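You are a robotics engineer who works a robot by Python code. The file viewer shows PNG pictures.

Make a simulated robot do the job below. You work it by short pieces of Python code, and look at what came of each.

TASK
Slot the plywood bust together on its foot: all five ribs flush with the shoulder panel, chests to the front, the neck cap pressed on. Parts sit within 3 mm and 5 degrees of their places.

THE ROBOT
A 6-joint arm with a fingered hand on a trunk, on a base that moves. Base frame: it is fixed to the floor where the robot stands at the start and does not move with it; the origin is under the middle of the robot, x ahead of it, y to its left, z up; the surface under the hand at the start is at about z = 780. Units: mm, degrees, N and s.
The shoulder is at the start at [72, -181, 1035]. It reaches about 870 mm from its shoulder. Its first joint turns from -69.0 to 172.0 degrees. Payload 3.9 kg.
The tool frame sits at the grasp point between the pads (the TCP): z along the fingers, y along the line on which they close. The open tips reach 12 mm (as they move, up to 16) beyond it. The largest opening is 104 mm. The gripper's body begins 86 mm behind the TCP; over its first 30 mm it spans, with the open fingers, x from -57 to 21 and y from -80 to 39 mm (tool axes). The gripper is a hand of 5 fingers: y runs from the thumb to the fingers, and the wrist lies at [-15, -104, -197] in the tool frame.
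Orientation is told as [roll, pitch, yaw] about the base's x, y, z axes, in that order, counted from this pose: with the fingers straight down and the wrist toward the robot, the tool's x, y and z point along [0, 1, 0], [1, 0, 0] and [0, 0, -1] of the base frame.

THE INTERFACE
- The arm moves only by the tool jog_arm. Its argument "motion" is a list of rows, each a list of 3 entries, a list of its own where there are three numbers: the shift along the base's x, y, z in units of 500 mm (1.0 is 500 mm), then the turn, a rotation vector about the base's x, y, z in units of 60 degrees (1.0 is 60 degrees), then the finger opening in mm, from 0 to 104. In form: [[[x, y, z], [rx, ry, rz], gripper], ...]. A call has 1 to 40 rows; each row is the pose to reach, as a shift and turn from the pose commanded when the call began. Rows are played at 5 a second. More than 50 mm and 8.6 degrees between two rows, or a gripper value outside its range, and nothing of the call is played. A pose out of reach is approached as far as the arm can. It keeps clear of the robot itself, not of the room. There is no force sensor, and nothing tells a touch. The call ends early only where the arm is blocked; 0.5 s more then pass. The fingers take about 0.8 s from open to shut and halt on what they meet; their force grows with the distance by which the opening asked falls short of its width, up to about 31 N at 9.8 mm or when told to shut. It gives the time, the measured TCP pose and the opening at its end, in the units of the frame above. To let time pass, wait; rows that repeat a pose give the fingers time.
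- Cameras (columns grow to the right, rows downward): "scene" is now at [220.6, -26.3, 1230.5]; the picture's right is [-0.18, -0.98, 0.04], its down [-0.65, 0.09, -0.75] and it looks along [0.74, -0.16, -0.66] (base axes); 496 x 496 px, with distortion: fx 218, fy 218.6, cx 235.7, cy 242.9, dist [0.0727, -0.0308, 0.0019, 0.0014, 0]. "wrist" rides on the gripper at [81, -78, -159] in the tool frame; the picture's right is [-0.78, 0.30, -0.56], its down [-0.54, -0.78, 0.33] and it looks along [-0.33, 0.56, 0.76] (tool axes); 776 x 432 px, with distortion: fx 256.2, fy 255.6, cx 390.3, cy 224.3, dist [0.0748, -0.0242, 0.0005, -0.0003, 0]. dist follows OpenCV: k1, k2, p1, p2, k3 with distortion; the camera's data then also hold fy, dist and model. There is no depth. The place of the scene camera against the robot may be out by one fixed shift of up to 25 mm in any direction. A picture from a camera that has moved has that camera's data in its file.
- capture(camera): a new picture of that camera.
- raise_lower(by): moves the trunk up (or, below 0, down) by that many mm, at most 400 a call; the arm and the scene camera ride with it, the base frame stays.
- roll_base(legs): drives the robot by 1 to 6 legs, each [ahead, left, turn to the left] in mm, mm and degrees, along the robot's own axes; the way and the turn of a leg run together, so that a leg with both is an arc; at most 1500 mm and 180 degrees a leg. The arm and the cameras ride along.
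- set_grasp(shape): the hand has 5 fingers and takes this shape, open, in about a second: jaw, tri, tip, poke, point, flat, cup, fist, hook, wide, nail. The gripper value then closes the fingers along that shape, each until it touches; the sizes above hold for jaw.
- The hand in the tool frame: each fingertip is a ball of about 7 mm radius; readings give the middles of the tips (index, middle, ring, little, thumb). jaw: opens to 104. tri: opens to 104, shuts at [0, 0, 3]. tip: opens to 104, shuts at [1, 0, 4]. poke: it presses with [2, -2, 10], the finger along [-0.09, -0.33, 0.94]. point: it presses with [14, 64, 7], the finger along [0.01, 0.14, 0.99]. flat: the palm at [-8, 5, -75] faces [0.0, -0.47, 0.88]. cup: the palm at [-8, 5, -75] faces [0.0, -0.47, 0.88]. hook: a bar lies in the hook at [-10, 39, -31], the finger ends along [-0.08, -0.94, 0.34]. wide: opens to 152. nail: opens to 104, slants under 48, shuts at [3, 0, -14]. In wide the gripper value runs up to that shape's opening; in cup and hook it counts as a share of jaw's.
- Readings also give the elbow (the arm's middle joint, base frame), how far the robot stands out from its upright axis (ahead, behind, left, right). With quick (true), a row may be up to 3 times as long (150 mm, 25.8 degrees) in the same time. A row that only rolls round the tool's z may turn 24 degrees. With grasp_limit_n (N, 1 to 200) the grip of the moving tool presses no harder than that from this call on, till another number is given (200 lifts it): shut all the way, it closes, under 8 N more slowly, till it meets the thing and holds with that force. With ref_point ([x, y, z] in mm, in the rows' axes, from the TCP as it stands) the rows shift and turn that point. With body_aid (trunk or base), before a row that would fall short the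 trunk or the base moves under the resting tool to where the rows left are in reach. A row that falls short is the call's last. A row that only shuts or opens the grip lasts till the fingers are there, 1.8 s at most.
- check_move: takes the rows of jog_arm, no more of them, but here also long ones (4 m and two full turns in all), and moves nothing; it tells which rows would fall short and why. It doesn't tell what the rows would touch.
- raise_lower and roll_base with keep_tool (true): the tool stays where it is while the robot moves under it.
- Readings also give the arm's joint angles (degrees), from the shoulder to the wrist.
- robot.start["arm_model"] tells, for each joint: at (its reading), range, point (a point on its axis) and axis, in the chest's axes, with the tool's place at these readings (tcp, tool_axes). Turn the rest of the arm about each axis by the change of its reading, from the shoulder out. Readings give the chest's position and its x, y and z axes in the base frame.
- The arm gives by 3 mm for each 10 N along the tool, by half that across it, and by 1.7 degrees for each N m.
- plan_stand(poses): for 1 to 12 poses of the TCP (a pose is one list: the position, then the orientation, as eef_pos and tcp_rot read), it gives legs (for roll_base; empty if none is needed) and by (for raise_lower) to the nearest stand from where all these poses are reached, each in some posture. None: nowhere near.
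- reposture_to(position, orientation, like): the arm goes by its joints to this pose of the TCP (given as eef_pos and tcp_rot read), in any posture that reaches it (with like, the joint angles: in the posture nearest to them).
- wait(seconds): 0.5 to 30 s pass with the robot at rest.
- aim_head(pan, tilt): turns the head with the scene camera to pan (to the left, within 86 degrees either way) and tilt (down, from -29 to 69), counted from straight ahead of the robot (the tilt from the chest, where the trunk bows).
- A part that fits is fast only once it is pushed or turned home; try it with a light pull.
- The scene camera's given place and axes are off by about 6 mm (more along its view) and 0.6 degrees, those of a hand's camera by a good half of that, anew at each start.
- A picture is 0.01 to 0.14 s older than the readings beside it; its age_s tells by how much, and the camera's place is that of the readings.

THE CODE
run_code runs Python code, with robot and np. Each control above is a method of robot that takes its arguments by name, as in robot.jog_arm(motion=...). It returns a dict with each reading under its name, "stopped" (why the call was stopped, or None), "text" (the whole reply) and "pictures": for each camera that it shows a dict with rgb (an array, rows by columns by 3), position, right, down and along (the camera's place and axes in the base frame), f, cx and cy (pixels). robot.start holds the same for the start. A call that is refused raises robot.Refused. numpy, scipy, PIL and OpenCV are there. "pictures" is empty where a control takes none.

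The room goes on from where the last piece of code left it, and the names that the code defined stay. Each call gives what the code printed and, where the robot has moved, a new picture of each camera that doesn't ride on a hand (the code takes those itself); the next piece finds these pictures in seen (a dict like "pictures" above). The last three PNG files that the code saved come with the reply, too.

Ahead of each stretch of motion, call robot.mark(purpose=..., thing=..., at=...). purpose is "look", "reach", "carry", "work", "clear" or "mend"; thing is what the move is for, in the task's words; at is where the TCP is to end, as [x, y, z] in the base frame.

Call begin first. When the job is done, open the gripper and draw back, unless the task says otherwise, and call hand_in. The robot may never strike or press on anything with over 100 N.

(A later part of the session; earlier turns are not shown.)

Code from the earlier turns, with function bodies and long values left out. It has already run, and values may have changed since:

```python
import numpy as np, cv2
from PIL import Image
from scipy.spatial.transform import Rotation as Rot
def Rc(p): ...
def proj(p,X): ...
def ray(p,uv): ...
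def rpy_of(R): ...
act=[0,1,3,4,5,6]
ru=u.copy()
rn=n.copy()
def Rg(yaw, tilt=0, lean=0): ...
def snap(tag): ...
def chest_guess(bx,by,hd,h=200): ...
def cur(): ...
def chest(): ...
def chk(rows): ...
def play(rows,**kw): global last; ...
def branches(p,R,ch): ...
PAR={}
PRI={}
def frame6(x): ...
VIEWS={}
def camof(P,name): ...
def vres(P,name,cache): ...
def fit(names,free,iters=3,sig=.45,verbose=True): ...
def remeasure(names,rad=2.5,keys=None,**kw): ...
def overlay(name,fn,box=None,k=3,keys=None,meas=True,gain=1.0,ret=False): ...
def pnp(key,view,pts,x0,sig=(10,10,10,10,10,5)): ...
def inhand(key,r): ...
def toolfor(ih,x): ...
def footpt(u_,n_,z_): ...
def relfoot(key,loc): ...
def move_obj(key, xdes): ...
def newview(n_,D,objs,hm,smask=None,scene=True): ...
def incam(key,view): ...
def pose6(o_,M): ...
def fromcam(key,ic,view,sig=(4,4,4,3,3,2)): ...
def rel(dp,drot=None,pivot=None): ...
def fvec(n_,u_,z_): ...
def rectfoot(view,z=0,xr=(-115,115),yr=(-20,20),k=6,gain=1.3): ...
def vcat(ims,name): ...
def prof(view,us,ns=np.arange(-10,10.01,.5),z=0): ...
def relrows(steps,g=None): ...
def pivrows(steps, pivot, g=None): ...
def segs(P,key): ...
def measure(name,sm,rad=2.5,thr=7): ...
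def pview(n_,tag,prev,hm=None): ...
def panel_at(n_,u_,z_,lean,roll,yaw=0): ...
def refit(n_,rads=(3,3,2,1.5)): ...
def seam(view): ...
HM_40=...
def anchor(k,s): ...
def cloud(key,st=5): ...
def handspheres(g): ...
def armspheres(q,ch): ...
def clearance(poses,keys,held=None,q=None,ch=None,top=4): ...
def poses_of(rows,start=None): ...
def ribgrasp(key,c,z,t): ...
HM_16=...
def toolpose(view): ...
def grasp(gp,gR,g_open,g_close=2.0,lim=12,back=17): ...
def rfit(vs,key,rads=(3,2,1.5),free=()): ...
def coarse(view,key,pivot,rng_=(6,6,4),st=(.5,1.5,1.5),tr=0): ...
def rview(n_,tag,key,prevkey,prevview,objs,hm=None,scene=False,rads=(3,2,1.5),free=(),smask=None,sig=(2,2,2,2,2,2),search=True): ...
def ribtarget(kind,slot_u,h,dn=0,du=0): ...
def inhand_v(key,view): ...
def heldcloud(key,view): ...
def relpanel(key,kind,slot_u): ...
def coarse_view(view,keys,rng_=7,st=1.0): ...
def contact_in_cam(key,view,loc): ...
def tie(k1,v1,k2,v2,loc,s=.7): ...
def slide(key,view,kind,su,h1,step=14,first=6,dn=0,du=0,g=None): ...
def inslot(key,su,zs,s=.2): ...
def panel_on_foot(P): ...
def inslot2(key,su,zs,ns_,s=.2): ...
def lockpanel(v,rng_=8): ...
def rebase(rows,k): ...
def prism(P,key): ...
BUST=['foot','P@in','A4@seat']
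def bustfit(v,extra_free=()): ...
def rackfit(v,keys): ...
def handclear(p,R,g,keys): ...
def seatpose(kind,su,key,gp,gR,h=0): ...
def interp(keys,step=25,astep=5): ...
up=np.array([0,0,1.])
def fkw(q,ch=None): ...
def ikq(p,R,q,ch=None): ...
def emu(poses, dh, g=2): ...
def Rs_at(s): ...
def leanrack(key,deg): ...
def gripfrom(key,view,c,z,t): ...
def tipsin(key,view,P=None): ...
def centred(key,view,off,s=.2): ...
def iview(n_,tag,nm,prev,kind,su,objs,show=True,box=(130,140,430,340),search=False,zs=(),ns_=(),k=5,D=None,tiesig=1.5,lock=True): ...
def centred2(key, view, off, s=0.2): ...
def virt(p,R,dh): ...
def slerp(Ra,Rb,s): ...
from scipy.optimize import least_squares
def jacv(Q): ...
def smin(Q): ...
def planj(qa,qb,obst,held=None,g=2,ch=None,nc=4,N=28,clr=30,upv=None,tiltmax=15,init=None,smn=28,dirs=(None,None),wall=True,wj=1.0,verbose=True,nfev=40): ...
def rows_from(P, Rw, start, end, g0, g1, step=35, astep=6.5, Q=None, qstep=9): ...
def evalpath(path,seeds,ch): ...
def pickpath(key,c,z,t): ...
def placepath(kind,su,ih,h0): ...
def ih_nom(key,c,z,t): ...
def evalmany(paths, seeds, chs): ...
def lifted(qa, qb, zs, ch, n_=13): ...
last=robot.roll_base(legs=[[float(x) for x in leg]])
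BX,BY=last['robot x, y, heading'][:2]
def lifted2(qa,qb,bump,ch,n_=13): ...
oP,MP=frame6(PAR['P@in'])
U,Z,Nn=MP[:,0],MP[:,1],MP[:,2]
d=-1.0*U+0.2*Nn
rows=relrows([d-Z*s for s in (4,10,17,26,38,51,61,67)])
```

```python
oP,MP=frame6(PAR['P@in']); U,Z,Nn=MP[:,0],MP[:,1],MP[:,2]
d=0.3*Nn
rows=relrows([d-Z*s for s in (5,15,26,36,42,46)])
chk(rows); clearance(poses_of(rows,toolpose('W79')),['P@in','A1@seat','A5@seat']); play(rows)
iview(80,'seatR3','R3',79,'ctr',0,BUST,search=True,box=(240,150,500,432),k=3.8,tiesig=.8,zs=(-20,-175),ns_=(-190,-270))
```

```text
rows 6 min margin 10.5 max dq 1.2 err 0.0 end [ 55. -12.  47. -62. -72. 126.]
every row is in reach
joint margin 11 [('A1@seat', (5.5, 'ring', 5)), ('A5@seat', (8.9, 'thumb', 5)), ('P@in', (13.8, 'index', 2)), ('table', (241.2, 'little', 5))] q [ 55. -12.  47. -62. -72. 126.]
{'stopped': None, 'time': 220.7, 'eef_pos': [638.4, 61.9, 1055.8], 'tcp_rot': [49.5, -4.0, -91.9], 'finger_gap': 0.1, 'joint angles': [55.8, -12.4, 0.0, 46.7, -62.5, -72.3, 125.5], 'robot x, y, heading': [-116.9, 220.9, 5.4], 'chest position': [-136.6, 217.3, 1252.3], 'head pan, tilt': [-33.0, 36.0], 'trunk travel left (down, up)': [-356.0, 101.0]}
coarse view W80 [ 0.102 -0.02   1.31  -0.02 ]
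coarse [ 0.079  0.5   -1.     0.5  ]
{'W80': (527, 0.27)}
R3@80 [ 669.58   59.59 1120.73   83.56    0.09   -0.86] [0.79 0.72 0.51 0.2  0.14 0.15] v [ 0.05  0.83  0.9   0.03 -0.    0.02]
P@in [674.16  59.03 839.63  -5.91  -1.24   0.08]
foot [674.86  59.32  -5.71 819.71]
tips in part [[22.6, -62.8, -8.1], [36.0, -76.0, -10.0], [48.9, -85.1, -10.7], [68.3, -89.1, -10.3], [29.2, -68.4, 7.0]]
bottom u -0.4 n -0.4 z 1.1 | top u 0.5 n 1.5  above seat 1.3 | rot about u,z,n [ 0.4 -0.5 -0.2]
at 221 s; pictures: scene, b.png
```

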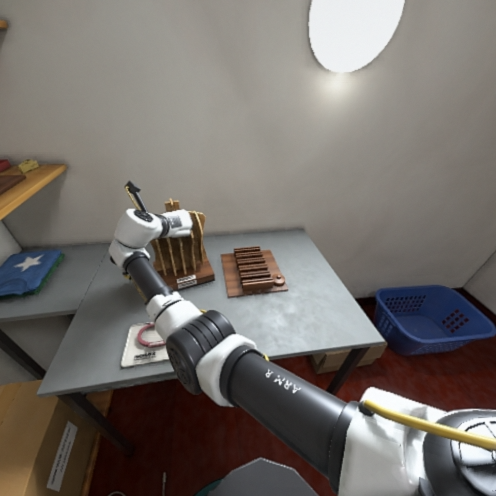

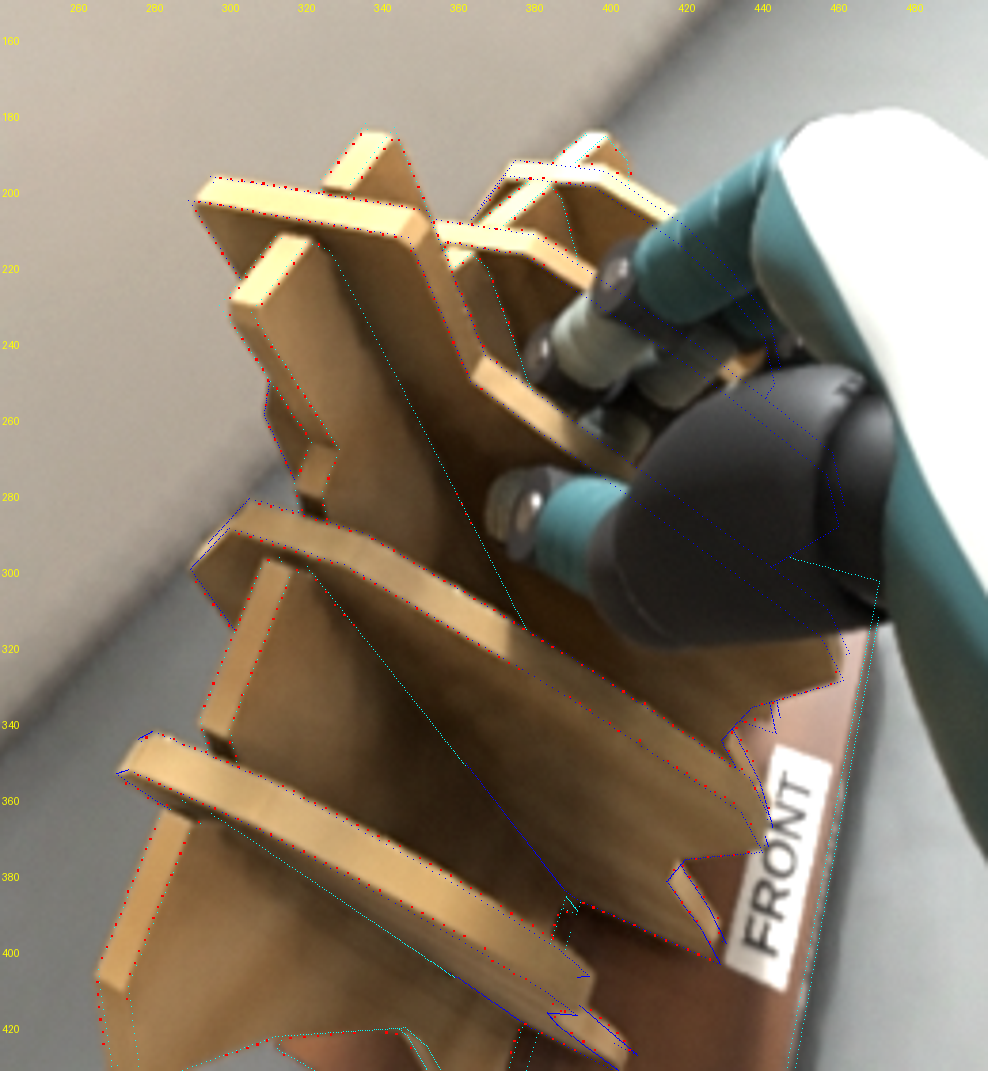

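```python
capC=np.array([454,-263,805.]); ims=[]
for k,V in VIEWS.items():
    if k[0]!='W': continue
    c=camof(PAR,k); dv=capC-c['position']
    if dv@c['along']<50: continue
    u=proj(c,capC[None])[0]; dist=np.linalg.norm(dv)
    if 20<u[0]<756 and 20<u[1]<425 and dist<520:
        m=V['mask']; hidden=False if m is None else bool(np.asarray(m)[int(u[1]),int(u[0])])
        el=np.degrees(np.arcsin(-dv[2]/dist)); print(k,u.round(0),dist.round(0),el.round(0),hidden); ims.append((k,u,dist))
from PIL import ImageDraw
tiles=[]
for k,u,dist in ims:
    r_=int(256*50/dist); a=Image.fromarray(np.asarray(VIEWS[k]['p']['rgb'])).crop((int(u[0])-r_,int(u[1])-r_,int(u[0])+r_,int(u[1])+r_)).resize((240,240),Image.BICUBIC); ImageDraw.Draw(a).text((3,3),k,fill=(255,255,0)); tiles.append(np.asarray(a))
while len(tiles)%6: tiles.append(np.zeros_like(tiles[0]))
Image.fromarray(np.vstack([np.hstack(tiles[i:i+6]) for i in range(0,len(tiles),6)])).save('a.png')
```

```text
W31 [181. 361.] 391.0 30.0 False
W32 [172. 366.] 348.0 30.0 False
W33 [109. 341.] 389.0 39.0 False
W42 [229. 293.] 394.0 30.0 False
W43 [236. 286.] 358.0 30.0 False
W44 [180. 268.] 397.0 39.0 False
W63 [428. 337.] 390.0 75.0 True
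W64 [457. 334.] 359.0 74.0 False
W65 [459. 348.] 428.0 76.0 False
W72 [418. 411.] 401.0 85.0 False
W73 [450. 419.] 367.0 87.0 False
W74 [451. 422.] 437.0 88.0 False
at 221 s; pictures: a.png
```

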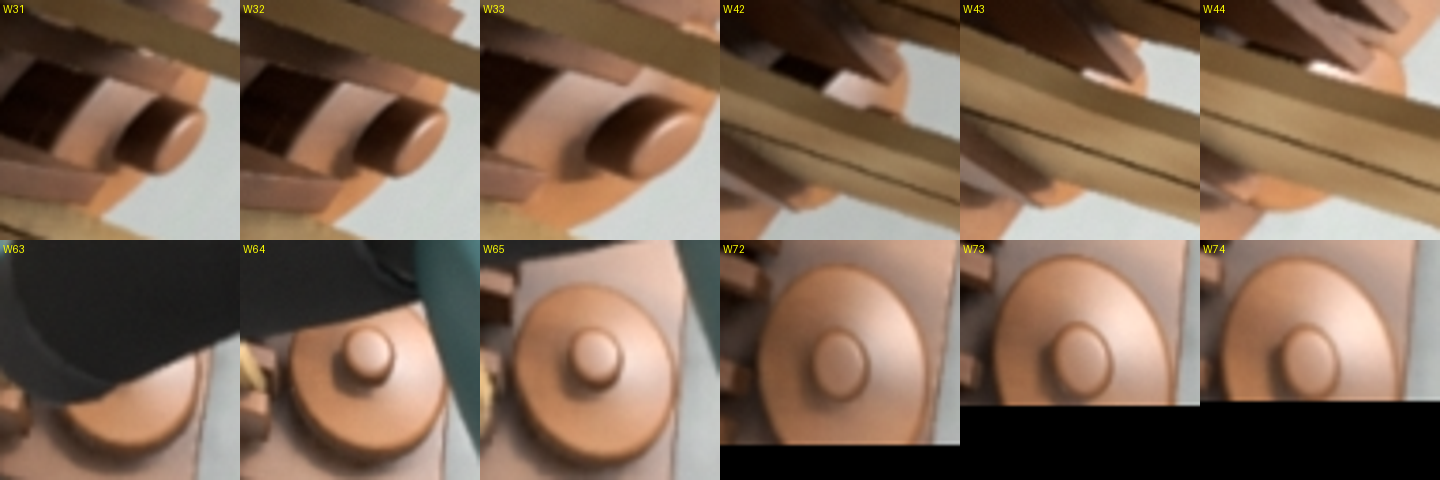

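```python
from scipy.ndimage import map_coordinates
def circ(c,r,n_=72,M=None):
    a=np.linspace(0,2*np.pi,n_,endpoint=False); X=np.c_[np.cos(a),np.sin(a),0*a]*r
    return np.array(c)+(X if M is None else X@M.T)
def capdraw(cams,x,fn='a.png',T=360,half=45,M=None,extra=None):
    cx,cy,R_,z0,z1,r_,z2=x; tiles=[]
    for nm,c in cams:
        ctr=np.array([cx,cy,(z1+z2)/2]); u=proj(c,ctr[None])[0]; hw=int(256*half/np.linalg.norm(ctr-c['position'])*1.15); x0,y0=int(u[0])-hw,int(u[1])-hw; k=T/(2*hw)
        a=np.asarray(Image.fromarray(np.asarray(c['rgb'])).crop((x0,y0,x0+2*hw,y0+2*hw)).resize((T,T),Image.BICUBIC)); a=Image.fromarray((255*(a/255.)**.75).astype(np.uint8)); dr=ImageDraw.Draw(a); dr.text((3,3),nm,fill=(255,255,0))
        for rr,zz,col in ((R_,z0,(0,255,255)),(R_,z1,(0,0,255)),(r_,z1,(0,255,0)),(r_,z2,(255,0,0))):
            for p_ in (proj(c,circ([cx,cy,zz],rr))+.5-[x0,y0])*k: dr.point(tuple(p_),fill=col)
        tiles.append(np.asarray(a))
    nc=min(4,len(tiles))
    while len(tiles)%nc: tiles.append(np.zeros_like(tiles[0]))
    Image.fromarray(np.vstack([np.hstack(tiles[i:i+nc]) for i in range(0,len(tiles),nc)])).save(fn)
PAR['v_W65'][:]=PAR['v_W64']; PAR['v_W74'][:]=PAR['v_W73']
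cams=[(k,camof(PAR,k)) for k in ('W31','W32','W33','W43','W64','W65','W72','W73')]
# knob top centres read off the tiles
obs={'W31':(182,143),'W32':(421-240,144),'W33':(668-480,145),'W64':(370-240,353-240),'W65':(595-480,354-240),'W72':(840-720,363-240),'W73':(1083-960,360-240)}
O=[];Dd=[]
for k,u,dist in ims:
    if k in obs:
        r_=int(256*50/dist); uv=np.array([int(u[0])-r_,int(u[1])-r_])+np.array(obs[k])*2*r_/240-.5; c=camof(PAR,k); d=np.ravel(ray(c,uv)); O.append(c['position']); Dd.append(d/np.linalg.norm(d))
A=sum(np.eye(3)-np.outer(d,d) for d in Dd); X=np.linalg.solve(A,sum((np.eye(3)-np.outer(d,d))@o for o,d in zip(O,Dd))); print(X.round(1),[np.linalg.norm(np.cross(X-o,d)).round(1) for o,d in zip(O,Dd)])
print(PAR['rack'],PAR['rackd'])
capx=[X[0],X[1],31,788,X[2]-18,10,X[2]]; capdraw(cams,capx)
```

```text
[ 453.7 -263.4  822.5] [np.float64(0.5), np.float64(0.2), np.float64(0.3), np.float64(1.1), np.float64(0.8), np.float64(0.2), np.float64(0.9)]
[ 558.22586902 -204.39030142  -18.84805037  788.07003059] [117.79115028 123.35224106]
at 221 s; pictures: a.png
```

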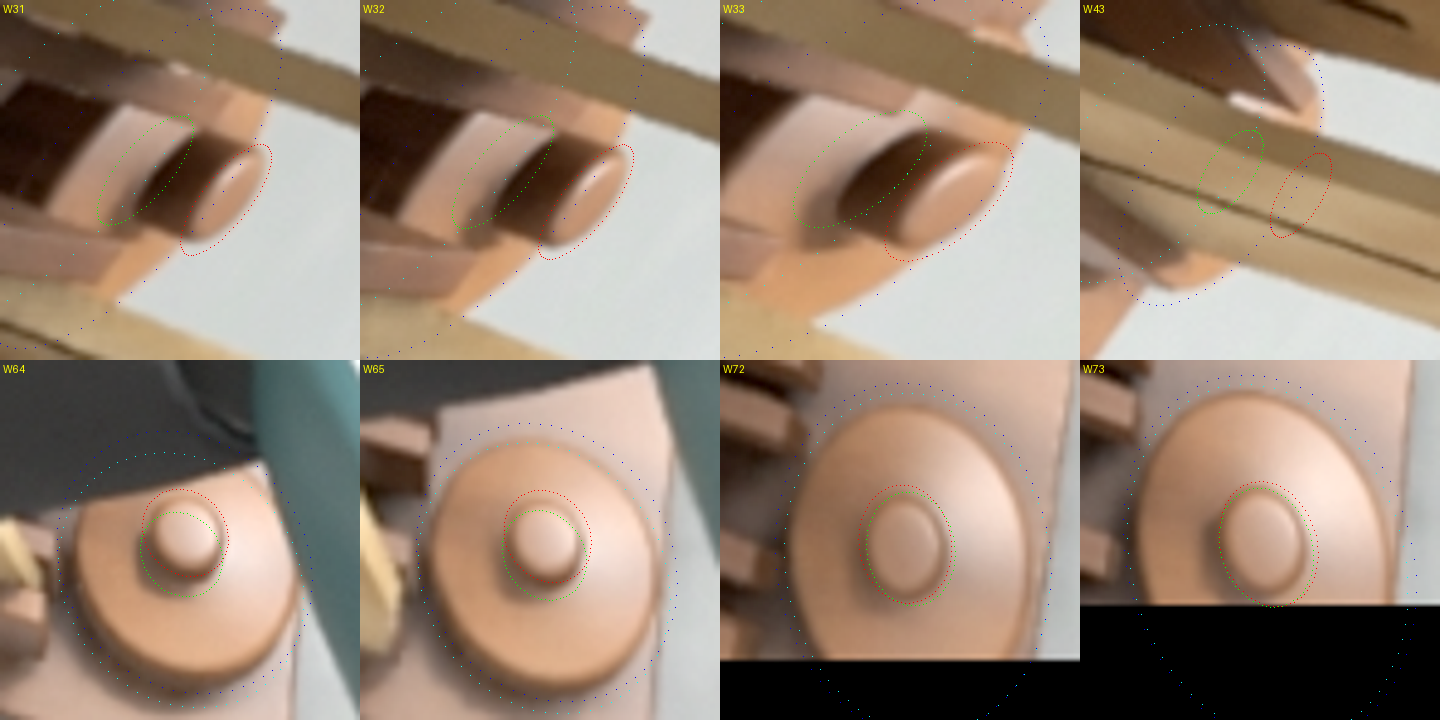

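```python
capx=[453.7,-263.4,26.8,788,810.3,8.8,822.3]; capdraw(cams,capx,half=38)
```

```text
at 221 s; pictures: a.png
```

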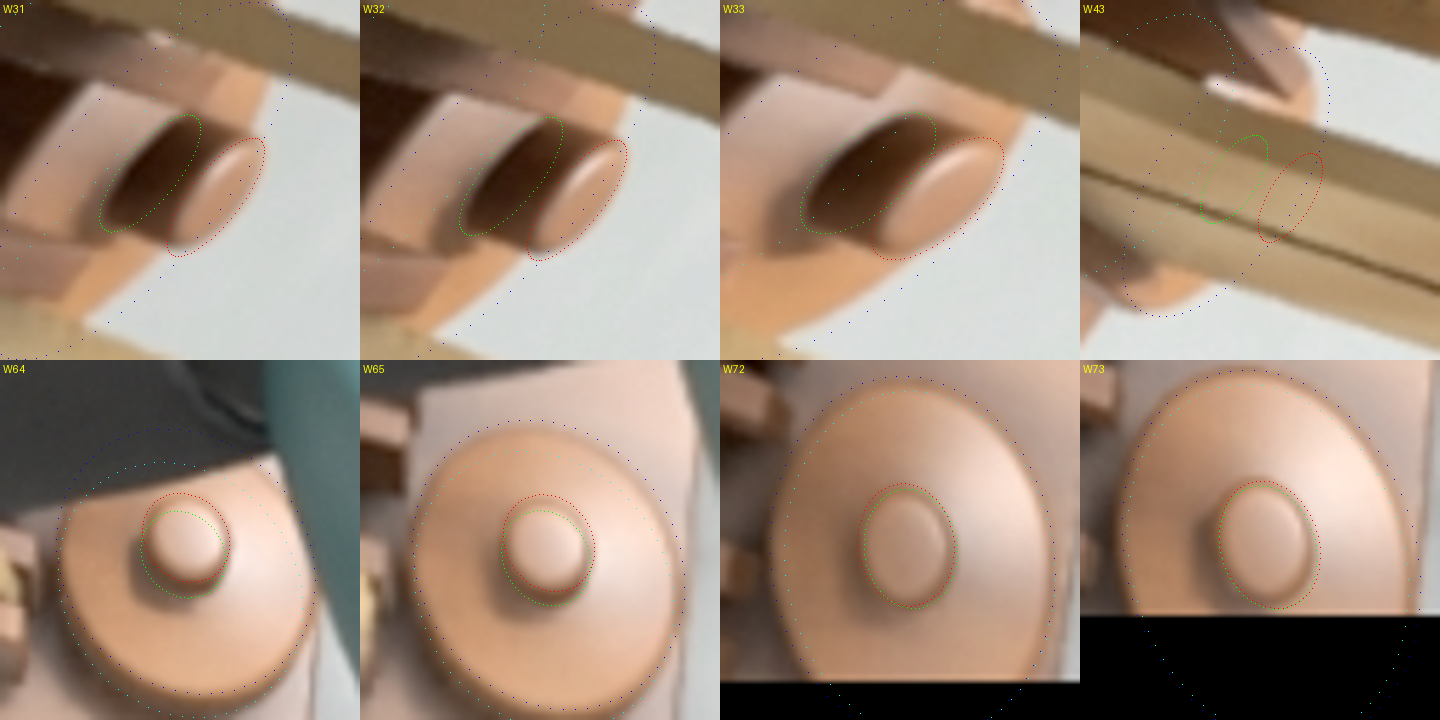

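```python
for n_ in (51,63,72,50,62,71): r=VIEWS['W%d'%n_]['r']; print(r['finger_gap'],r['fingertips'])
oP,MP=frame6(PAR['P@in']); neckTop=oP+MP@np.array([0,279.8,0]); print(neckTop.round(1))
capG=np.array([453.7,-263.4,820.5]); placeG=neckTop+[0,0,18]
grid=[(dn_,du_,hd,dz) for dn_ in (0,30,60,90) for du_ in (0,40) for hd in (5.4,12,18) for dz in (0,50,100)]
chs=[]
for dn_,du_,hd,dz in grid:
    b=np.array([BX,BY,0])+rn*dn_+ru*du_; c=chest_guess(b[0],b[1],hd); chs.append((c[0]+[0,0,dz],c[1]))
SD=[[50,30,90,60,-90,-30],[70,10,50,-20,-100,70],[70,10,50,20,-100,20],[30,60,60,95,-60,10],[40,40,60,60,-60,-30]]
PLs={yaw:evalmany([(placeG+up*45,Rg(yaw,0)),(placeG-up*8,Rg(yaw,0))],SD,chs) for yaw in (-60,-45,-30,-15,0,15,30)}
PKs={yaw:evalmany([(capG+up*60,Rg(yaw,0)),(capG,Rg(yaw,0))],SD,chs) for yaw in (-60,-40,-20,0)}
for i,g in enumerate(grid):
    f=lambda S:max(S.items(),key=lambda kv:min(kv[1][i,0]*3,kv[1][i,1]))
    a,b=f(PLs),f(PKs); print(g,'place yaw',a[0],a[1][i].round(0),'pick yaw',b[0],b[1][i].round(0)) if a[1][i,0]>0 else None
```

```text
40.3 [[6.1, 27.1, 3.9], [-10.1, 26.7, 4.3], [-28.2, 28.3, 0.5], [-42.3, 29.3, -12.7], [-0.6, -28.0, 3.4]]
38.3 [[7.0, 27.2, 4.1], [-10.5, 27.9, 4.1], [-28.4, 26.1, 0.2], [-42.1, 29.0, -12.6], [-0.8, -27.2, 3.1]]
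37.9 [[6.1, 27.0, 4.2], [-11.6, 26.9, 3.9], [-28.3, 27.2, -0.1], [-42.3, 29.9, -13.2], [-0.2, -27.7, 3.3]]
25.4 [[6.0, 19.3, 4.3], [-11.2, 18.7, 4.0], [-28.4, 19.3, 0.6], [-41.7, 22.8, -12.7], [0.1, -20.2, 2.7]]
14.8 [[6.0, 14.4, 4.2], [-10.7, 14.5, 4.3], [-27.0, 15.1, -0.2], [-41.9, 17.3, -11.3], [-0.3, -15.4, 3.1]]
13.4 [[6.2, 14.3, 3.9], [-11.3, 13.7, 3.6], [-27.5, 15.2, 0.3], [-42.1, 16.5, -12.8], [0.4, -14.5, 3.5]]
[ 668.1   59.3 1119.4]
(0, 0, 12, 0) place yaw 0 [10.  4. 84.  6.] pick yaw -60 [32. 77. 19. 35.]
(0, 0, 12, 50) place yaw 0 [27. 30. 77.  7.] pick yaw -60 [39. 82. 20. 31.]
(0, 0, 12, 100) place yaw 0 [30. 37. 73.  7.] pick yaw -40 [52. 75. 18. 32.]
(0, 0, 18, 0) place yaw 0 [30. 42. 77. 14.] pick yaw -60 [33. 56.  7. 45.]
(0, 0, 18, 50) place yaw 0 [32. 52. 70. 14.] pick yaw -60 [39. 70. 10. 39.]
(0, 0, 18, 100) place yaw 0 [35. 58. 65. 14.] pick yaw -60 [47. 74. 14. 35.]
(0, 40, 5.4, 50) place yaw -15 [ 7.  1. 82.  0.] pick yaw -40 [52. 78. 24. 31.]
(0, 40, 5.4, 100) place yaw -15 [19. 21. 78.  0.] pick yaw -40 [40. 58. 29. 28.]
(0, 40, 12, 0) place yaw -15 [29. 35. 79.  8.] pick yaw -60 [35. 69. 17. 40.]
(0, 40, 12, 50) place yaw -15 [31. 47. 73.  8.] pick yaw -60 [42. 77. 19. 35.]
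(0, 40, 12, 100) place yaw -15 [31. 52. 68.  8.] pick yaw -40 [49. 65. 17. 35.]
(0, 40, 18, 0) place yaw -15 [26. 54. 73. 15.] pick yaw -60 [39. 44.  3. 50.]
(0, 40, 18, 50) place yaw -15 [28. 62. 67. 15.] pick yaw -60 [44. 62.  7. 44.]
(0, 40, 18, 100) place yaw -15 [31. 67. 62. 15.] pick yaw -60 [50. 68. 12. 38.]
(30, 0, 5.4, 0) place yaw 0 [21. 28. 81. -2.] pick yaw -60 [30. 90. 22. 26.]
(30, 0, 5.4, 50) place yaw 0 [21. 42. 75. -2.] pick yaw -40 [46. 94. 17. 28.]
(30, 0, 5.4, 100) place yaw 0 [21. 48. 70. -2.] pick yaw -40 [48. 83. 20. 25.]
(30, 0, 12, 0) place yaw 0 [27. 54. 75.  6.] pick yaw -60 [29. 71. 12. 37.]
(30, 0, 12, 50) place yaw 0 [29. 63. 69.  6.] pick yaw -60 [36. 82. 13. 33.]
(30, 0, 12, 100) place yaw 0 [29. 68. 64.  6.] pick yaw -60 [44. 86. 15. 29.]
(30, 0, 18, 0) place yaw -15 [21. 67. 70. 10.] pick yaw -60 [33. 42. -2. 48.]
(30, 0, 18, 50) place yaw 0 [24. 75. 64. 13.] pick yaw -60 [37. 63.  2. 42.]
(30, 0, 18, 100) place yaw 0 [28. 79. 58. 13.] pick yaw -60 [44. 79.  6. 36.]
(30, 40, 5.4, 0) place yaw 0 [25. 46. 77.  2.] pick yaw -60 [32. 83. 20. 31.]
(30, 40, 5.4, 50) place yaw 0 [25. 56. 71.  2.] pick yaw -60 [40. 88. 21. 28.]
(30, 40, 5.4, 100) place yaw 0 [25. 61. 66.  2.] pick yaw -40 [52. 77. 19. 29.]
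(30, 40, 12, 0) place yaw -15 [23. 65. 72.  7.] pick yaw -60 [33. 61.  8. 42.]
(30, 40, 12, 50) place yaw -15 [25. 72. 66.  7.] pick yaw -60 [40. 75. 10. 37.]
(30, 40, 12, 100) place yaw -15 [29. 77. 61.  7.] pick yaw -60 [47. 82. 14. 33.]
(30, 40, 18, 0) place yaw -15 [18. 75. 67. 15.] pick yaw -60 [44. 16. -8. 55.]
(30, 40, 18, 50) place yaw 0 [21. 79. 60. 18.] pick yaw -60 [44. 52. -3. 47.]
(30, 40, 18, 100) place yaw 0 [25. 83. 55. 18.] pick yaw -60 [49. 72.  3. 40.]
(60, 0, 5.4, 0) place yaw 0 [20. 62. 73. -3.] pick yaw -60 [26. 85. 15. 28.]
(60, 0, 5.4, 50) place yaw 15 [23. 65. 69. -0.] pick yaw -60 [34. 94. 15. 25.]
(60, 0, 5.4, 100) place yaw 15 [23. 70. 64. -0.] pick yaw -60 [42. 92. 17. 22.]
(60, 0, 12, 0) place yaw -15 [19. 75. 69.  1.] pick yaw -60 [27. 60.  4. 39.]
(60, 0, 12, 50) place yaw -15 [22. 82. 64.  1.] pick yaw -60 [33. 76.  6. 34.]
(60, 0, 12, 100) place yaw 0 [26. 88. 58.  4.] pick yaw -60 [41. 90.  8. 30.]
(60, 0, 18, 0) place yaw -15 [14. 85. 66.  9.] pick yaw -60 [ 38.  13. -11.  52.]
(60, 0, 18, 50) place yaw 0 [17. 89. 59. 12.] pick yaw -60 [37. 51. -6. 44.]
(60, 0, 18, 100) place yaw 0 [22. 93. 53. 12.] pick yaw -60 [42. 74. -2. 37.]
(60, 40, 5.4, 0) place yaw -15 [21. 72. 71. -2.] pick yaw -60 [29. 77. 13. 33.]
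(60, 40, 5.4, 50) place yaw 0 [23. 80. 65.  1.] pick yaw -60 [37. 88. 13. 30.]
(60, 40, 5.4, 100) place yaw 15 [26. 78. 61.  4.] pick yaw -60 [45. 91. 16. 26.]
(60, 40, 12, 0) place yaw -15 [16. 84. 67.  6.] pick yaw -60 [33. 47. -0. 46.]
(60, 40, 12, 50) place yaw -15 [19. 90. 61.  6.] pick yaw -60 [38. 67.  2. 39.]
(60, 40, 12, 100) place yaw 0 [23. 93. 55.  9.] pick yaw -60 [45. 83.  5. 34.]
(60, 40, 18, 0) place yaw -15 [11. 89. 63. 14.] pick yaw -60 [-99. -99. -99. -99.]
(60, 40, 18, 50) place yaw 15 [15. 84. 56. 21.] pick yaw -60 [ 44.  34. -12.  50.]
(60, 40, 18, 100) place yaw 15 [19. 87. 50. 21.] pick yaw -60 [48. 65. -6. 42.]
(90, 0, 5.4, 0) place yaw 0 [18. 83. 68. -5.] pick yaw -60 [24. 76.  9. 29.]
(90, 0, 5.4, 50) place yaw 15 [20. 86. 63. -2.] pick yaw -60 [31. 89.  9. 25.]
(90, 0, 5.4, 100) place yaw 30 [22. 80. 60.  1.] pick yaw -60 [40. 98. 10. 22.]
(90, 0, 12, 0) place yaw -15 [13. 92. 65. -0.] pick yaw -60 [26. 48. -3. 41.]
(90, 0, 12, 50) place yaw -15 [16. 97. 59. -0.] pick yaw -60 [32. 67. -1. 35.]
(90, 0, 12, 100) place yaw -15 [ 20. 100.  54.  -0.] pick yaw -60 [39. 85.  1. 30.]
(90, 0, 18, 0) place yaw -15 [ 9. 97. 62.  7.] pick yaw -60 [-99. -99. -99. -99.]
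(90, 0, 18, 50) place yaw 0 [12. 98. 54. 11.] pick yaw -60 [ 38.  35. -14.  46.]
(90, 0, 18, 100) place yaw 15 [17. 95. 49. 15.] pick yaw -60 [41. 66. -9. 38.]
(90, 40, 5.4, 0) place yaw -15 [15. 90. 66. -4.] pick yaw -60 [28. 67.  6. 36.]
(90, 40, 5.4, 50) place yaw -15 [18. 95. 60. -4.] pick yaw -60 [35. 81.  7. 31.]
(90, 40, 5.4, 100) place yaw 0 [ 22. 100.  54.  -1.] pick yaw -60 [43. 94.  8. 27.]
(90, 40, 12, 0) place yaw -15 [10. 98. 62.  4.] pick yaw -60 [36. 25. -9. 50.]
(90, 40, 12, 50) place yaw -15 [ 13. 102.  56.   4.] pick yaw -60 [38. 56. -6. 42.]
(90, 40, 12, 100) place yaw 0 [ 17. 102.  50.   8.] pick yaw -60 [43. 78. -2. 35.]
(90, 40, 18, 0) place yaw 15 [ 6. 84. 58. 21.] pick yaw -60 [-99. -99. -99. -99.]
(90, 40, 18, 50) place yaw 30 [10. 81. 52. 25.] pick yaw -60 [-99. -99. -99. -99.]
(90, 40, 18, 100) place yaw 30 [15. 84. 47. 25.] pick yaw -60 [ 44.  55. -13.  43.]
at 221 s; pictures: none, as the robot has not moved
```

```python
p,R=cur(); bk=-.62*Nn+.78*Z; bk/=np.linalg.norm(bk); pr=p-Z*3+bk*52
cR_=Rg(-20,0); capT=capG-cR_[:,0]*(-2.0)-cR_[:,1]*1.0; hov=capT+up*42
qn=np.array(last['joint angles'])[act]; ch=chest(); qa,_=ikq(pr,R,qn)
for q in branches(hov,cR_,ch): print(q.round(0),smin(q).round(0))
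qb,e=ikq(hov,cR_,[30,40,70,60,-60,-10]); print(qa.round(0),qb.round(0),e)
OB=BUST+['A3@seat']
Q,P,Rw=planj(qa,qb,OB,None,g=25,ch=ch,clr=35,nfev=30,dirs=(bk,-up),init=lifted2(qa,qb,70,ch))
for i in range(0,120,12): print(Q[i].round(0),P[i].round(0),np.round(rpy_of(Rw[i])),smin(Q[i]).round(0))
r2=rows_from(P,Rw,(pr,R),(hov,cR_),11,36,step=35,Q=Q)
r1=relrows([-Z*3],g=2)+relrows([-Z*3],g=11)+relrows([-Z*3+bk*s for s in (7,26,52)],g=11)
rows=r1+[[list(map(float,np.array(a)+(pr-p)/500)),b,g] for a,b,g in r2]
print(len(rows)); chk(rows); clearance(poses_of(rows)[5:],OB,q=qa); clearance(poses_of(rows,toolpose('W80'))[:5],['A1@seat','A5@seat','P@in'])
```

```text
[ 21.  39.  78.  25. -65.  20.] [-83.]
[ 52. -15.  61. -62. -78. 116.] [ 21.  39.  78.  25. -65.  20.] 2.7277949866936007e-13
cost 607 len 441 clear 30 smin 83 margin 8
[ 52. -15.  61. -62. -78. 116.] [ 605.   65. 1093.] [ 49.  -4. -92.] [-87.]
[ 51. -12.  69. -51. -80. 101.] [ 597.   52. 1093.] [ 44.  -2. -84.] [-97.]
[ 49.  -7.  76. -41. -82.  88.] [ 585.   17. 1079.] [ 38.  -2. -77.] [-104.]
[ 45.  -0.  81. -31. -84.  78.] [ 570.  -27. 1057.] [ 33.  -4. -70.] [-107.]
[ 41.   7.  85. -22. -84.  69.] [ 553.  -71. 1031.] [ 27.  -5. -63.] [-106.]
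[ 37.  14.  86. -13. -83.  61.] [ 536. -113. 1003.] [ 21.  -6. -57.] [-104.]
[ 33.  21.  87.  -4. -81.  54.] [ 517. -153.  972.] [ 15.  -6. -49.] [-100.]
[ 28.  28.  86.   4. -77.  46.] [ 495. -193.  942.] [ 10.  -5. -42.] [-95.]
[ 24.  34.  85.  13. -73.  39.] [ 474. -229.  913.] [  5.  -3. -35.] [-89.]
[ 21.  38.  82.  20. -68.  29.] [ 458. -254.  887.] [  2.  -2. -27.] [-85.]
22
rows 22 min margin 8.4 max dq 8.5 err 0.0 end [ 21.  39.  78.  25. -65.  20.]
every row is in reach
joint margin 9 [('A3@seat', (29.5, 'index', 0)), ('A1@seat', (35.3, 'middle', 2)), ('A2@seat', (40.1, 'index', 3)), ('A5@seat', (41.7, 'thumb', 0))] q [ 21.  39.  78.  25. -65.  20.]
joint margin 8 [('A1@seat', (2.5, 'ring', 1)), ('A5@seat', (3.7, 'thumb', 1)), ('P@in', (13.2, 'index', 1)), ('table', (240.2, 'little', 0))] q [ 52. -15.  61. -62. -78. 116.]
at 221 s; pictures: scene
```

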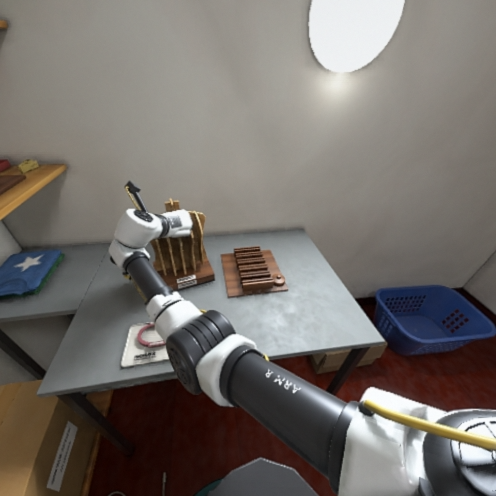

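```python
robot.mark(purpose='clear',thing='centre rib',at=[round(float(x)) for x in pr])
play(rows[:5])
D=snap('relR3'); BUST.append('A3@seat'); RK=[]
newview(81,D,BUST,HM_16,scene=False); bustfit('W81',['A3@seat']); overlay('W81','a.png',(230,160,500,432),3.8,gain=1.1)
if abs(PAR['A3@seat'][0])<2:
    robot.mark(purpose='reach',thing='neck cap',at=[round(float(x)) for x in capT])
    play(rebase(rows,5))
    D=snap('preCap'); newview(82,D,BUST,HM_40,scene=False); Image.fromarray(D['W']['rgb']).save('c.png')
    capdraw([('W82',camof(PAR,'W82'))],capx,'b.png',T=800,half=42)
```

```text
{'stopped': None, 'time': 222.8, 'eef_pos': [606.4, 63.6, 1088.5], 'tcp_rot': [49.4, -4.0, -92.0], 'finger_gap': 12.7, 'joint angles': [52.1, -14.7, 0.0, 60.6, -62.4, -77.6, 116.3], 'robot x, y, heading': [-116.9, 220.9, 5.4], 'chest position': [-137.7, 218.1, 1251.8], 'head pan, tilt': [-33.0, 36.0], 'trunk travel left (down, up)': [-356.0, 101.0]}
coarse view W81 [ 0.1   2.64 -0.02 -1.35]
{'W81': (507, 0.25)}
P [674.2   58.93 839.28  -6.15  -0.9   -0.04] foot [674.96  59.35  -5.81 819.72] v [ 0.6   0.36  0.37  0.05 -0.06  0.15] {'A3@seat': array([0.01])}
{'stopped': None, 'time': 226.6, 'eef_pos': [453.5, -261.3, 859.1], 'tcp_rot': [0.3, 0.1, -20.0], 'finger_gap': 35.5, 'joint angles': [20.9, 38.3, 0.0, 78.7, 24.4, -65.2, 20.0], 'robot x, y, heading': [-116.9, 220.9, 5.4], 'chest position': [-138.1, 215.3, 1251.7], 'head pan, tilt': [-33.0, 36.0], 'trunk travel left (down, up)': [-356.0, 101.0]}
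at 227 s; pictures: scene, a.png, c.png, b.png
```

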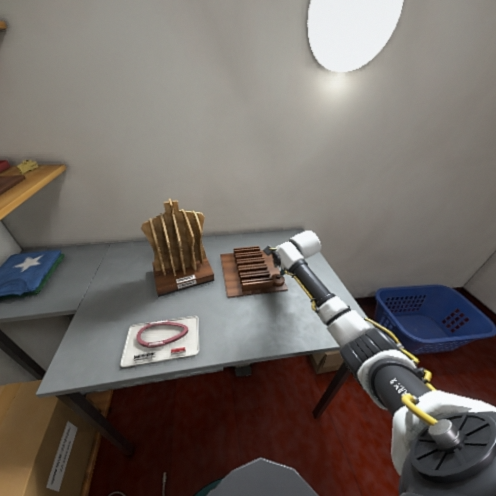

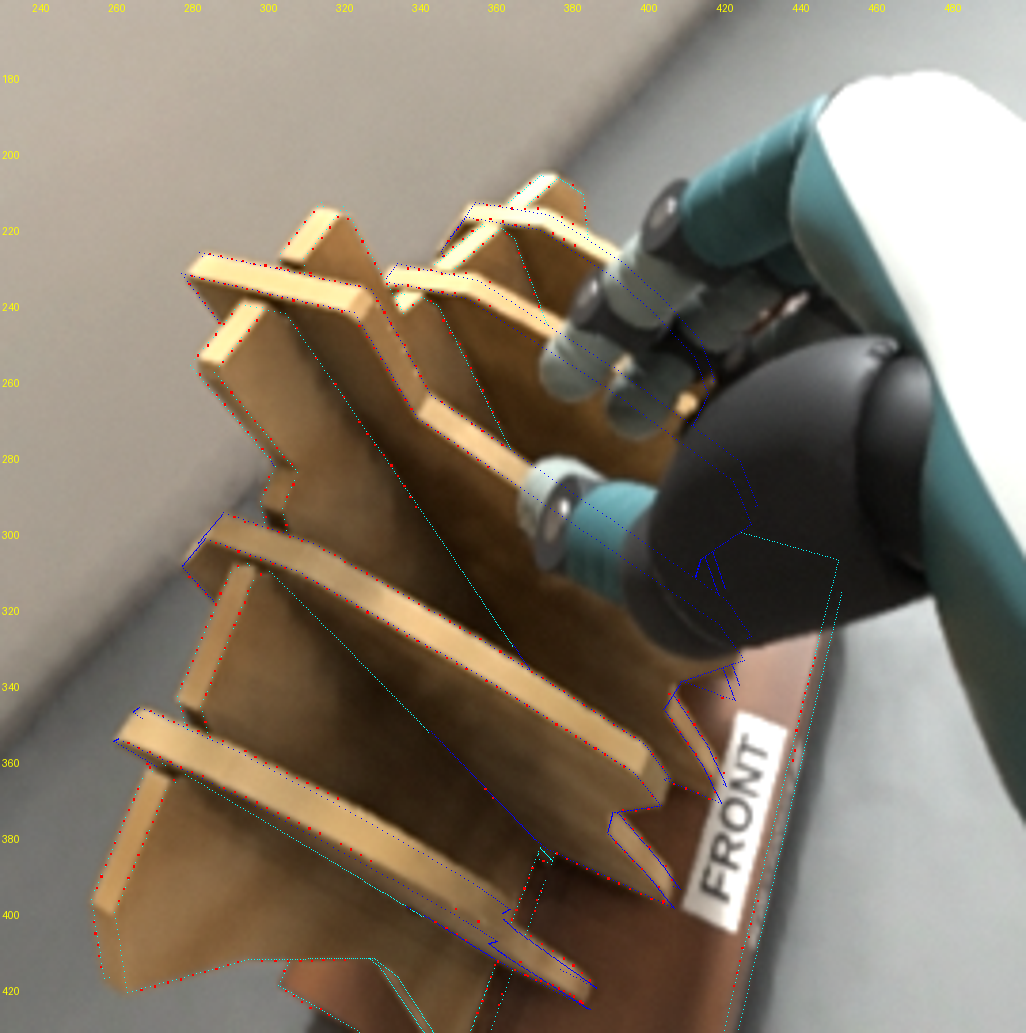

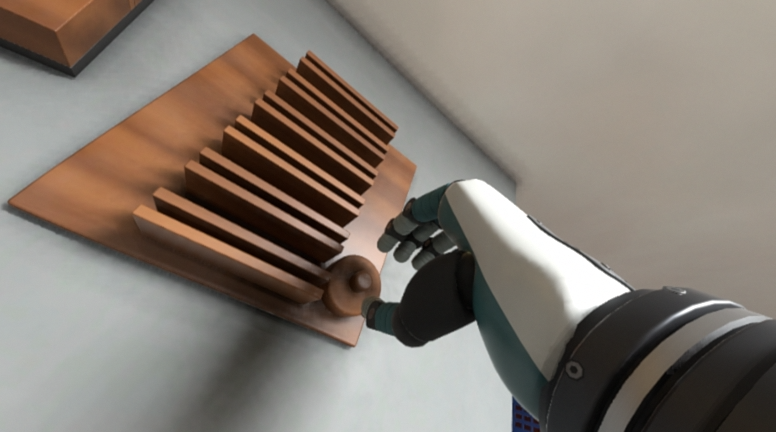

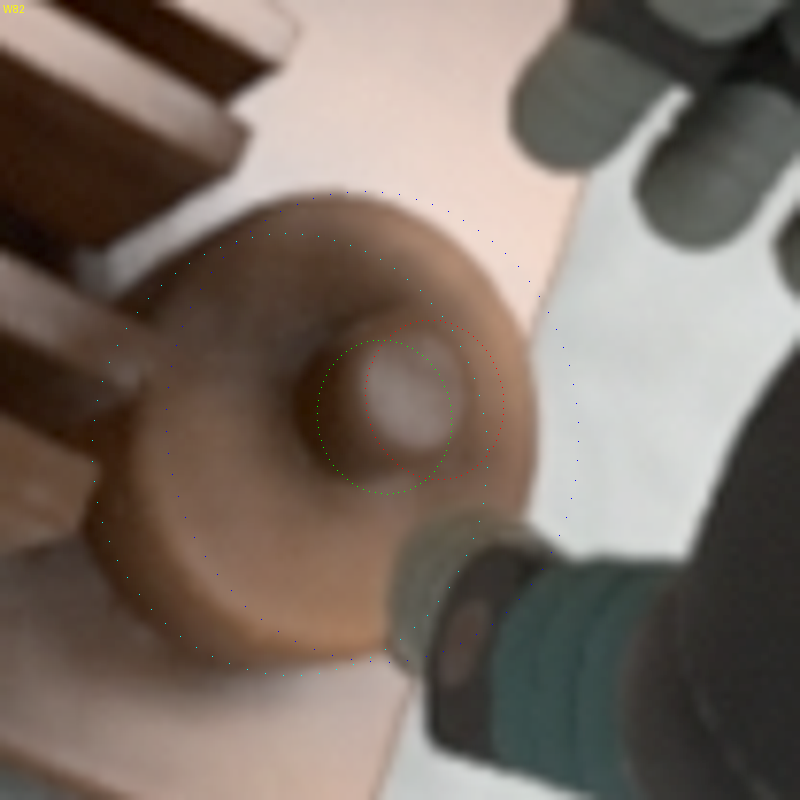

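```python
PAR['A3@seat'][:]=0; PAR['P@in'][4]=-1.3
v='W82'; VIEWS[v]['objs']=['rack','foot']; PRI['v_'+v]=(np.zeros(6),np.array([2.5]*3+[.2]*3)); PAR['v_'+v][:]=0
for rad in (4,3,2,1.5): remeasure([v],rad); fit([v],['v_'+v],2,verbose=rad<2)
print(PAR['v_'+v].round(2),fit.sd['v_'+v].round(2),(toolpose(v)[0]-cur()[0]).round(1))
overlay(v,'a.png',(0,0,460,400),2.5)
capdraw([('W82',camof(PAR,'W82'))],capx,'b.png',T=800,half=42)
```

```text
{'W82': (153, 0.01)}
[ 2.27 -0.16  2.62 -0.09 -0.01 -0.04] [0.51 0.46 0.32 0.04 0.09 0.06] [ 1.6 -3.1 -0.6]
at 227 s; pictures: a.png, b.png
```

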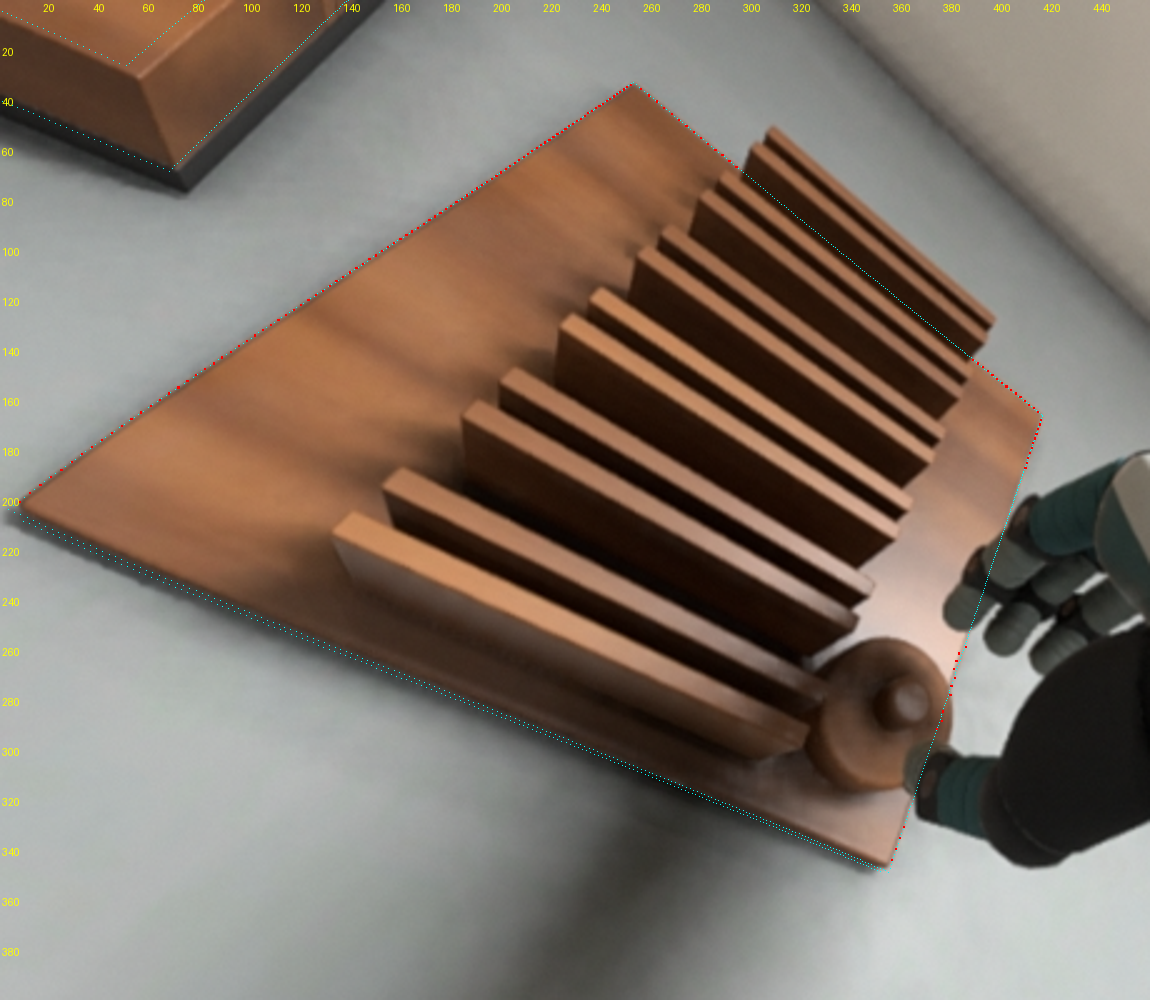

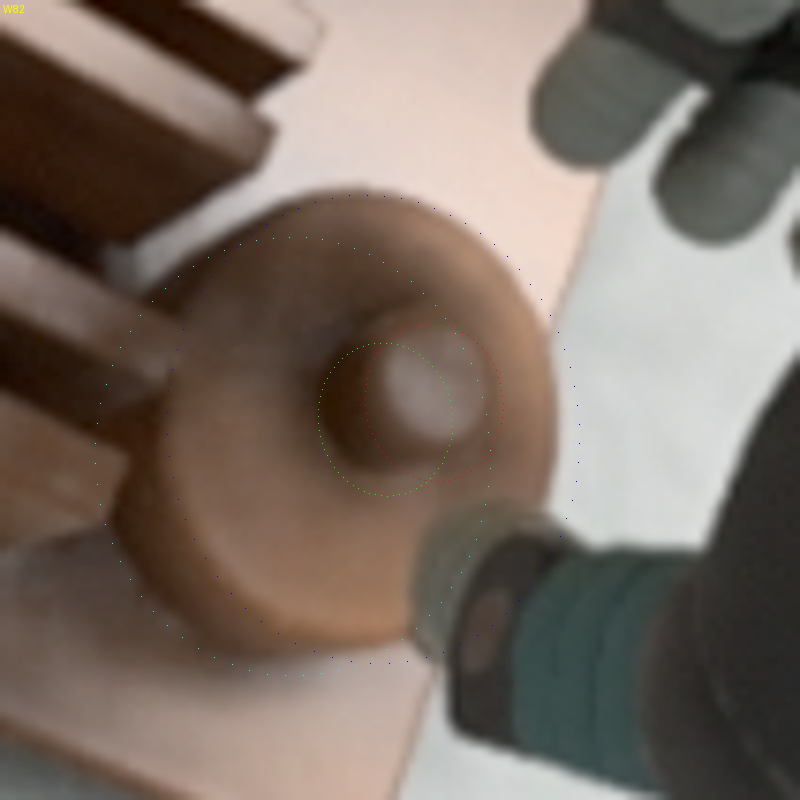

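```python
from scipy.spatial import ConvexHull
def capring(sh):
    R_,H1,fil,r_,H2,H3=sh
    a=np.radians([0,22,45,68,90])
    body=[(R_-.5,0),(R_,.6)]+[(R_-fil+fil*np.cos(t),H1-fil+fil*np.sin(t)) for t in a]
    knob=[(r_,H2)]+[(r_-1.5+1.5*np.cos(t),H3-1.5+1.5*np.sin(t)) for t in a]
    return body,knob
ANG=np.linspace(0,2*np.pi,90,endpoint=False); CS=np.c_[np.cos(ANG),np.sin(ANG)]
def capM(x): return Rot.from_rotvec(np.radians([x[3],x[4],0])).as_matrix()
def cappts(c,x,prof):
    X=np.vstack([np.c_[CS*r,np.full(len(CS),z)] for r,z in prof])@capM(x).T+x[:3]; return proj(c,X)
def support(c,x,prof,N): return (cappts(c,x,prof)@N.T).max(0)
def capmeas(c,x,sh,mask=None,rad=2.5,excl=None,thr=.035):
    im=np.log(np.asarray(c['rgb'],float)+20); out=[]; H,W=im.shape[:2]
    for pi,prof in enumerate(capring(sh)):
        U=cappts(c,x,prof); n_=60 if pi==0 else 24; a=np.linspace(0,2*np.pi,n_,endpoint=False); N=np.c_[np.cos(a),np.sin(a)]
        hull=U[ConvexHull(U).vertices]; hull=np.vstack([np.linspace(p,q,max(int(np.linalg.norm(q-p)*3),1),endpoint=False) for p,q in zip(hull,np.roll(hull,-1,0))])
        L=np.r_[0,np.cumsum(np.linalg.norm(np.diff(hull,axis=0),axis=1))]; idx=np.searchsorted(L,np.arange(0,L[-1],2.0)).clip(0,len(hull)-1)
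        for i in idx:
            u=hull[i]; t=hull[(i+3)%len(hull)]-hull[i-3]; t/=np.linalg.norm(t); n=np.array([t[1],-t[0]])
            if n@(u-hull.mean(0))<0: n=-n
            if not(4<u[0]<W-5 and 4<u[1]<H-5): continue
            if mask is not None and mask[int(round(u[1])),int(round(u[0]))]: continue
            if excl is not None and excl(u,pi): continue
            ds=np.arange(-rad-.75,rad+.76,.125); pts=u+n*ds[:,None,None]+t*np.array([-1,0,1.])[None,:,None]
            I=np.stack([map_coordinates(im[...,k],[pts[...,1],pts[...,0]],order=1).mean(1) for k in range(3)],1); I=np.exp(I); g=np.linalg.norm(I[12:]-I[:-12],axis=1)/I.mean(); j=g.argmax()
            if g[j]>thr*3 and 0<j<len(g)-1: out.append((pi,u+n*ds[6:-6][j],n,g[j]))
    return out
def capres(c,x,sh,ms,off=(0,0)):
    r=[]
    for pi,prof in enumerate(capring(sh)):
        m=[a for a in ms if a[0]==pi]
        if m: N=np.array([a[2] for a in m]); P_=np.array([a[1] for a in m])-off; r.append((P_*N).sum(1)-support(c,x,prof,N))
    return np.concatenate(r) if r else np.zeros(0)
def capshow(items,sh,fn='a.png',T=360,half=40):
    tiles=[]
    for nm,c,x,ms,off in items:
        ctr=x[:3]+[0,0,15]; u=proj(c,ctr[None])[0]; hw=int(256*half/np.linalg.norm(ctr-c['position'])*1.15); x0,y0=int(u[0])-hw,int(u[1])-hw; k=T/(2*hw)
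        a=np.asarray(Image.fromarray(np.asarray(c['rgb'])).crop((x0,y0,x0+2*hw,y0+2*hw)).resize((T,T),Image.BICUBIC)); a=Image.fromarray((255*(a/255.)**.7).astype(np.uint8)); dr=ImageDraw.Draw(a); dr.text((3,3),nm,fill=(255,255,0))
        for prof in capring(sh):
            U=cappts(c,x,prof)+off; hl=(U[ConvexHull(U).vertices]+.5-[x0,y0])*k; dr.line([tuple(p_) for p_ in np.vstack([hl,hl[:1]])],fill=(0,0,255))
        for m in ms: p_=(m[1]+.5-[x0,y0])*k; dr.rectangle((p_[0]-1,p_[1]-1,p_[0],p_[1]),fill=(255,0,0))
        tiles.append(np.asarray(a))
    nc=min(4,len(tiles))
    while len(tiles)%nc: tiles.append(np.zeros_like(tiles[0]))
    Image.fromarray(np.vstack([np.hstack(tiles[i:i+nc]) for i in range(0,len(tiles),nc)])).save(fn)
vs=['W82','W31','W32','W33','W64','W65','W72','W73']; CM={k:camof(PAR,k) for k in vs}
sh=np.array([26.3,19.5,2,8.5,22,34.3]); x0c=np.array([453.7,-263.4,788,0,0.]); offs={k:np.zeros(2) for k in vs}
for it,rad in enumerate((2.5,2,1.5,1.2)):
    MS={}
    for k in vs:
        c=dict(CM[k]); MS[k]=[(a,b+offs[k]*0,n,g) for a,b,n,g in capmeas(c,x0c+np.r_[(Rc(c)[:2].T@offs[k])*np.linalg.norm(x0c[:3]-c['position'])/280*1.0,0,0],sh,VIEWS[k]['mask'],rad)]
    def rs(z):
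        s_=z[:6]; x=np.r_[z[6:8],788,0,0]; return np.concatenate([capres(CM[k],x,s_,MS[k],z[8+2*i:10+2*i]) for i,k in enumerate(vs)]+[z[8:]*.4,(s_-[26.3,19.5,2,8.5,22,34.3])*.3])
    z=least_squares(rs,np.r_[sh,x0c[:2],np.concatenate([offs[k] for k in vs])],loss='cauchy',f_scale=.35,diff_step=None,x_scale=1.,jac='3-point').x
    sh=z[:6]; x0c[:2]=z[6:8]; offs={k:z[8+2*i:10+2*i] for i,k in enumerate(vs)}
print(sh.round(2),x0c.round(2),{k:o.round(1) for k,o in offs.items()})
capshow([(k,CM[k],x0c,MS[k],offs[k]) for k in vs],sh)
```

```text
[25.82 20.79  0.    8.68 24.07 36.1 ] [ 454.4  -262.15  788.      0.      0.  ] {'W82': array([ 0. , -1.5]), 'W31': array([-0. , -0.6]), 'W32': array([ 0. , -0.2]), 'W33': array([ 0.2, -0.2]), 'W64': array([1.7, 2.6]), 'W65': array([ 0.6, -0.5]), 'W72': array([0.7, 1.5]), 'W73': array([0.2, 0.8])}
at 227 s; pictures: a.png
```

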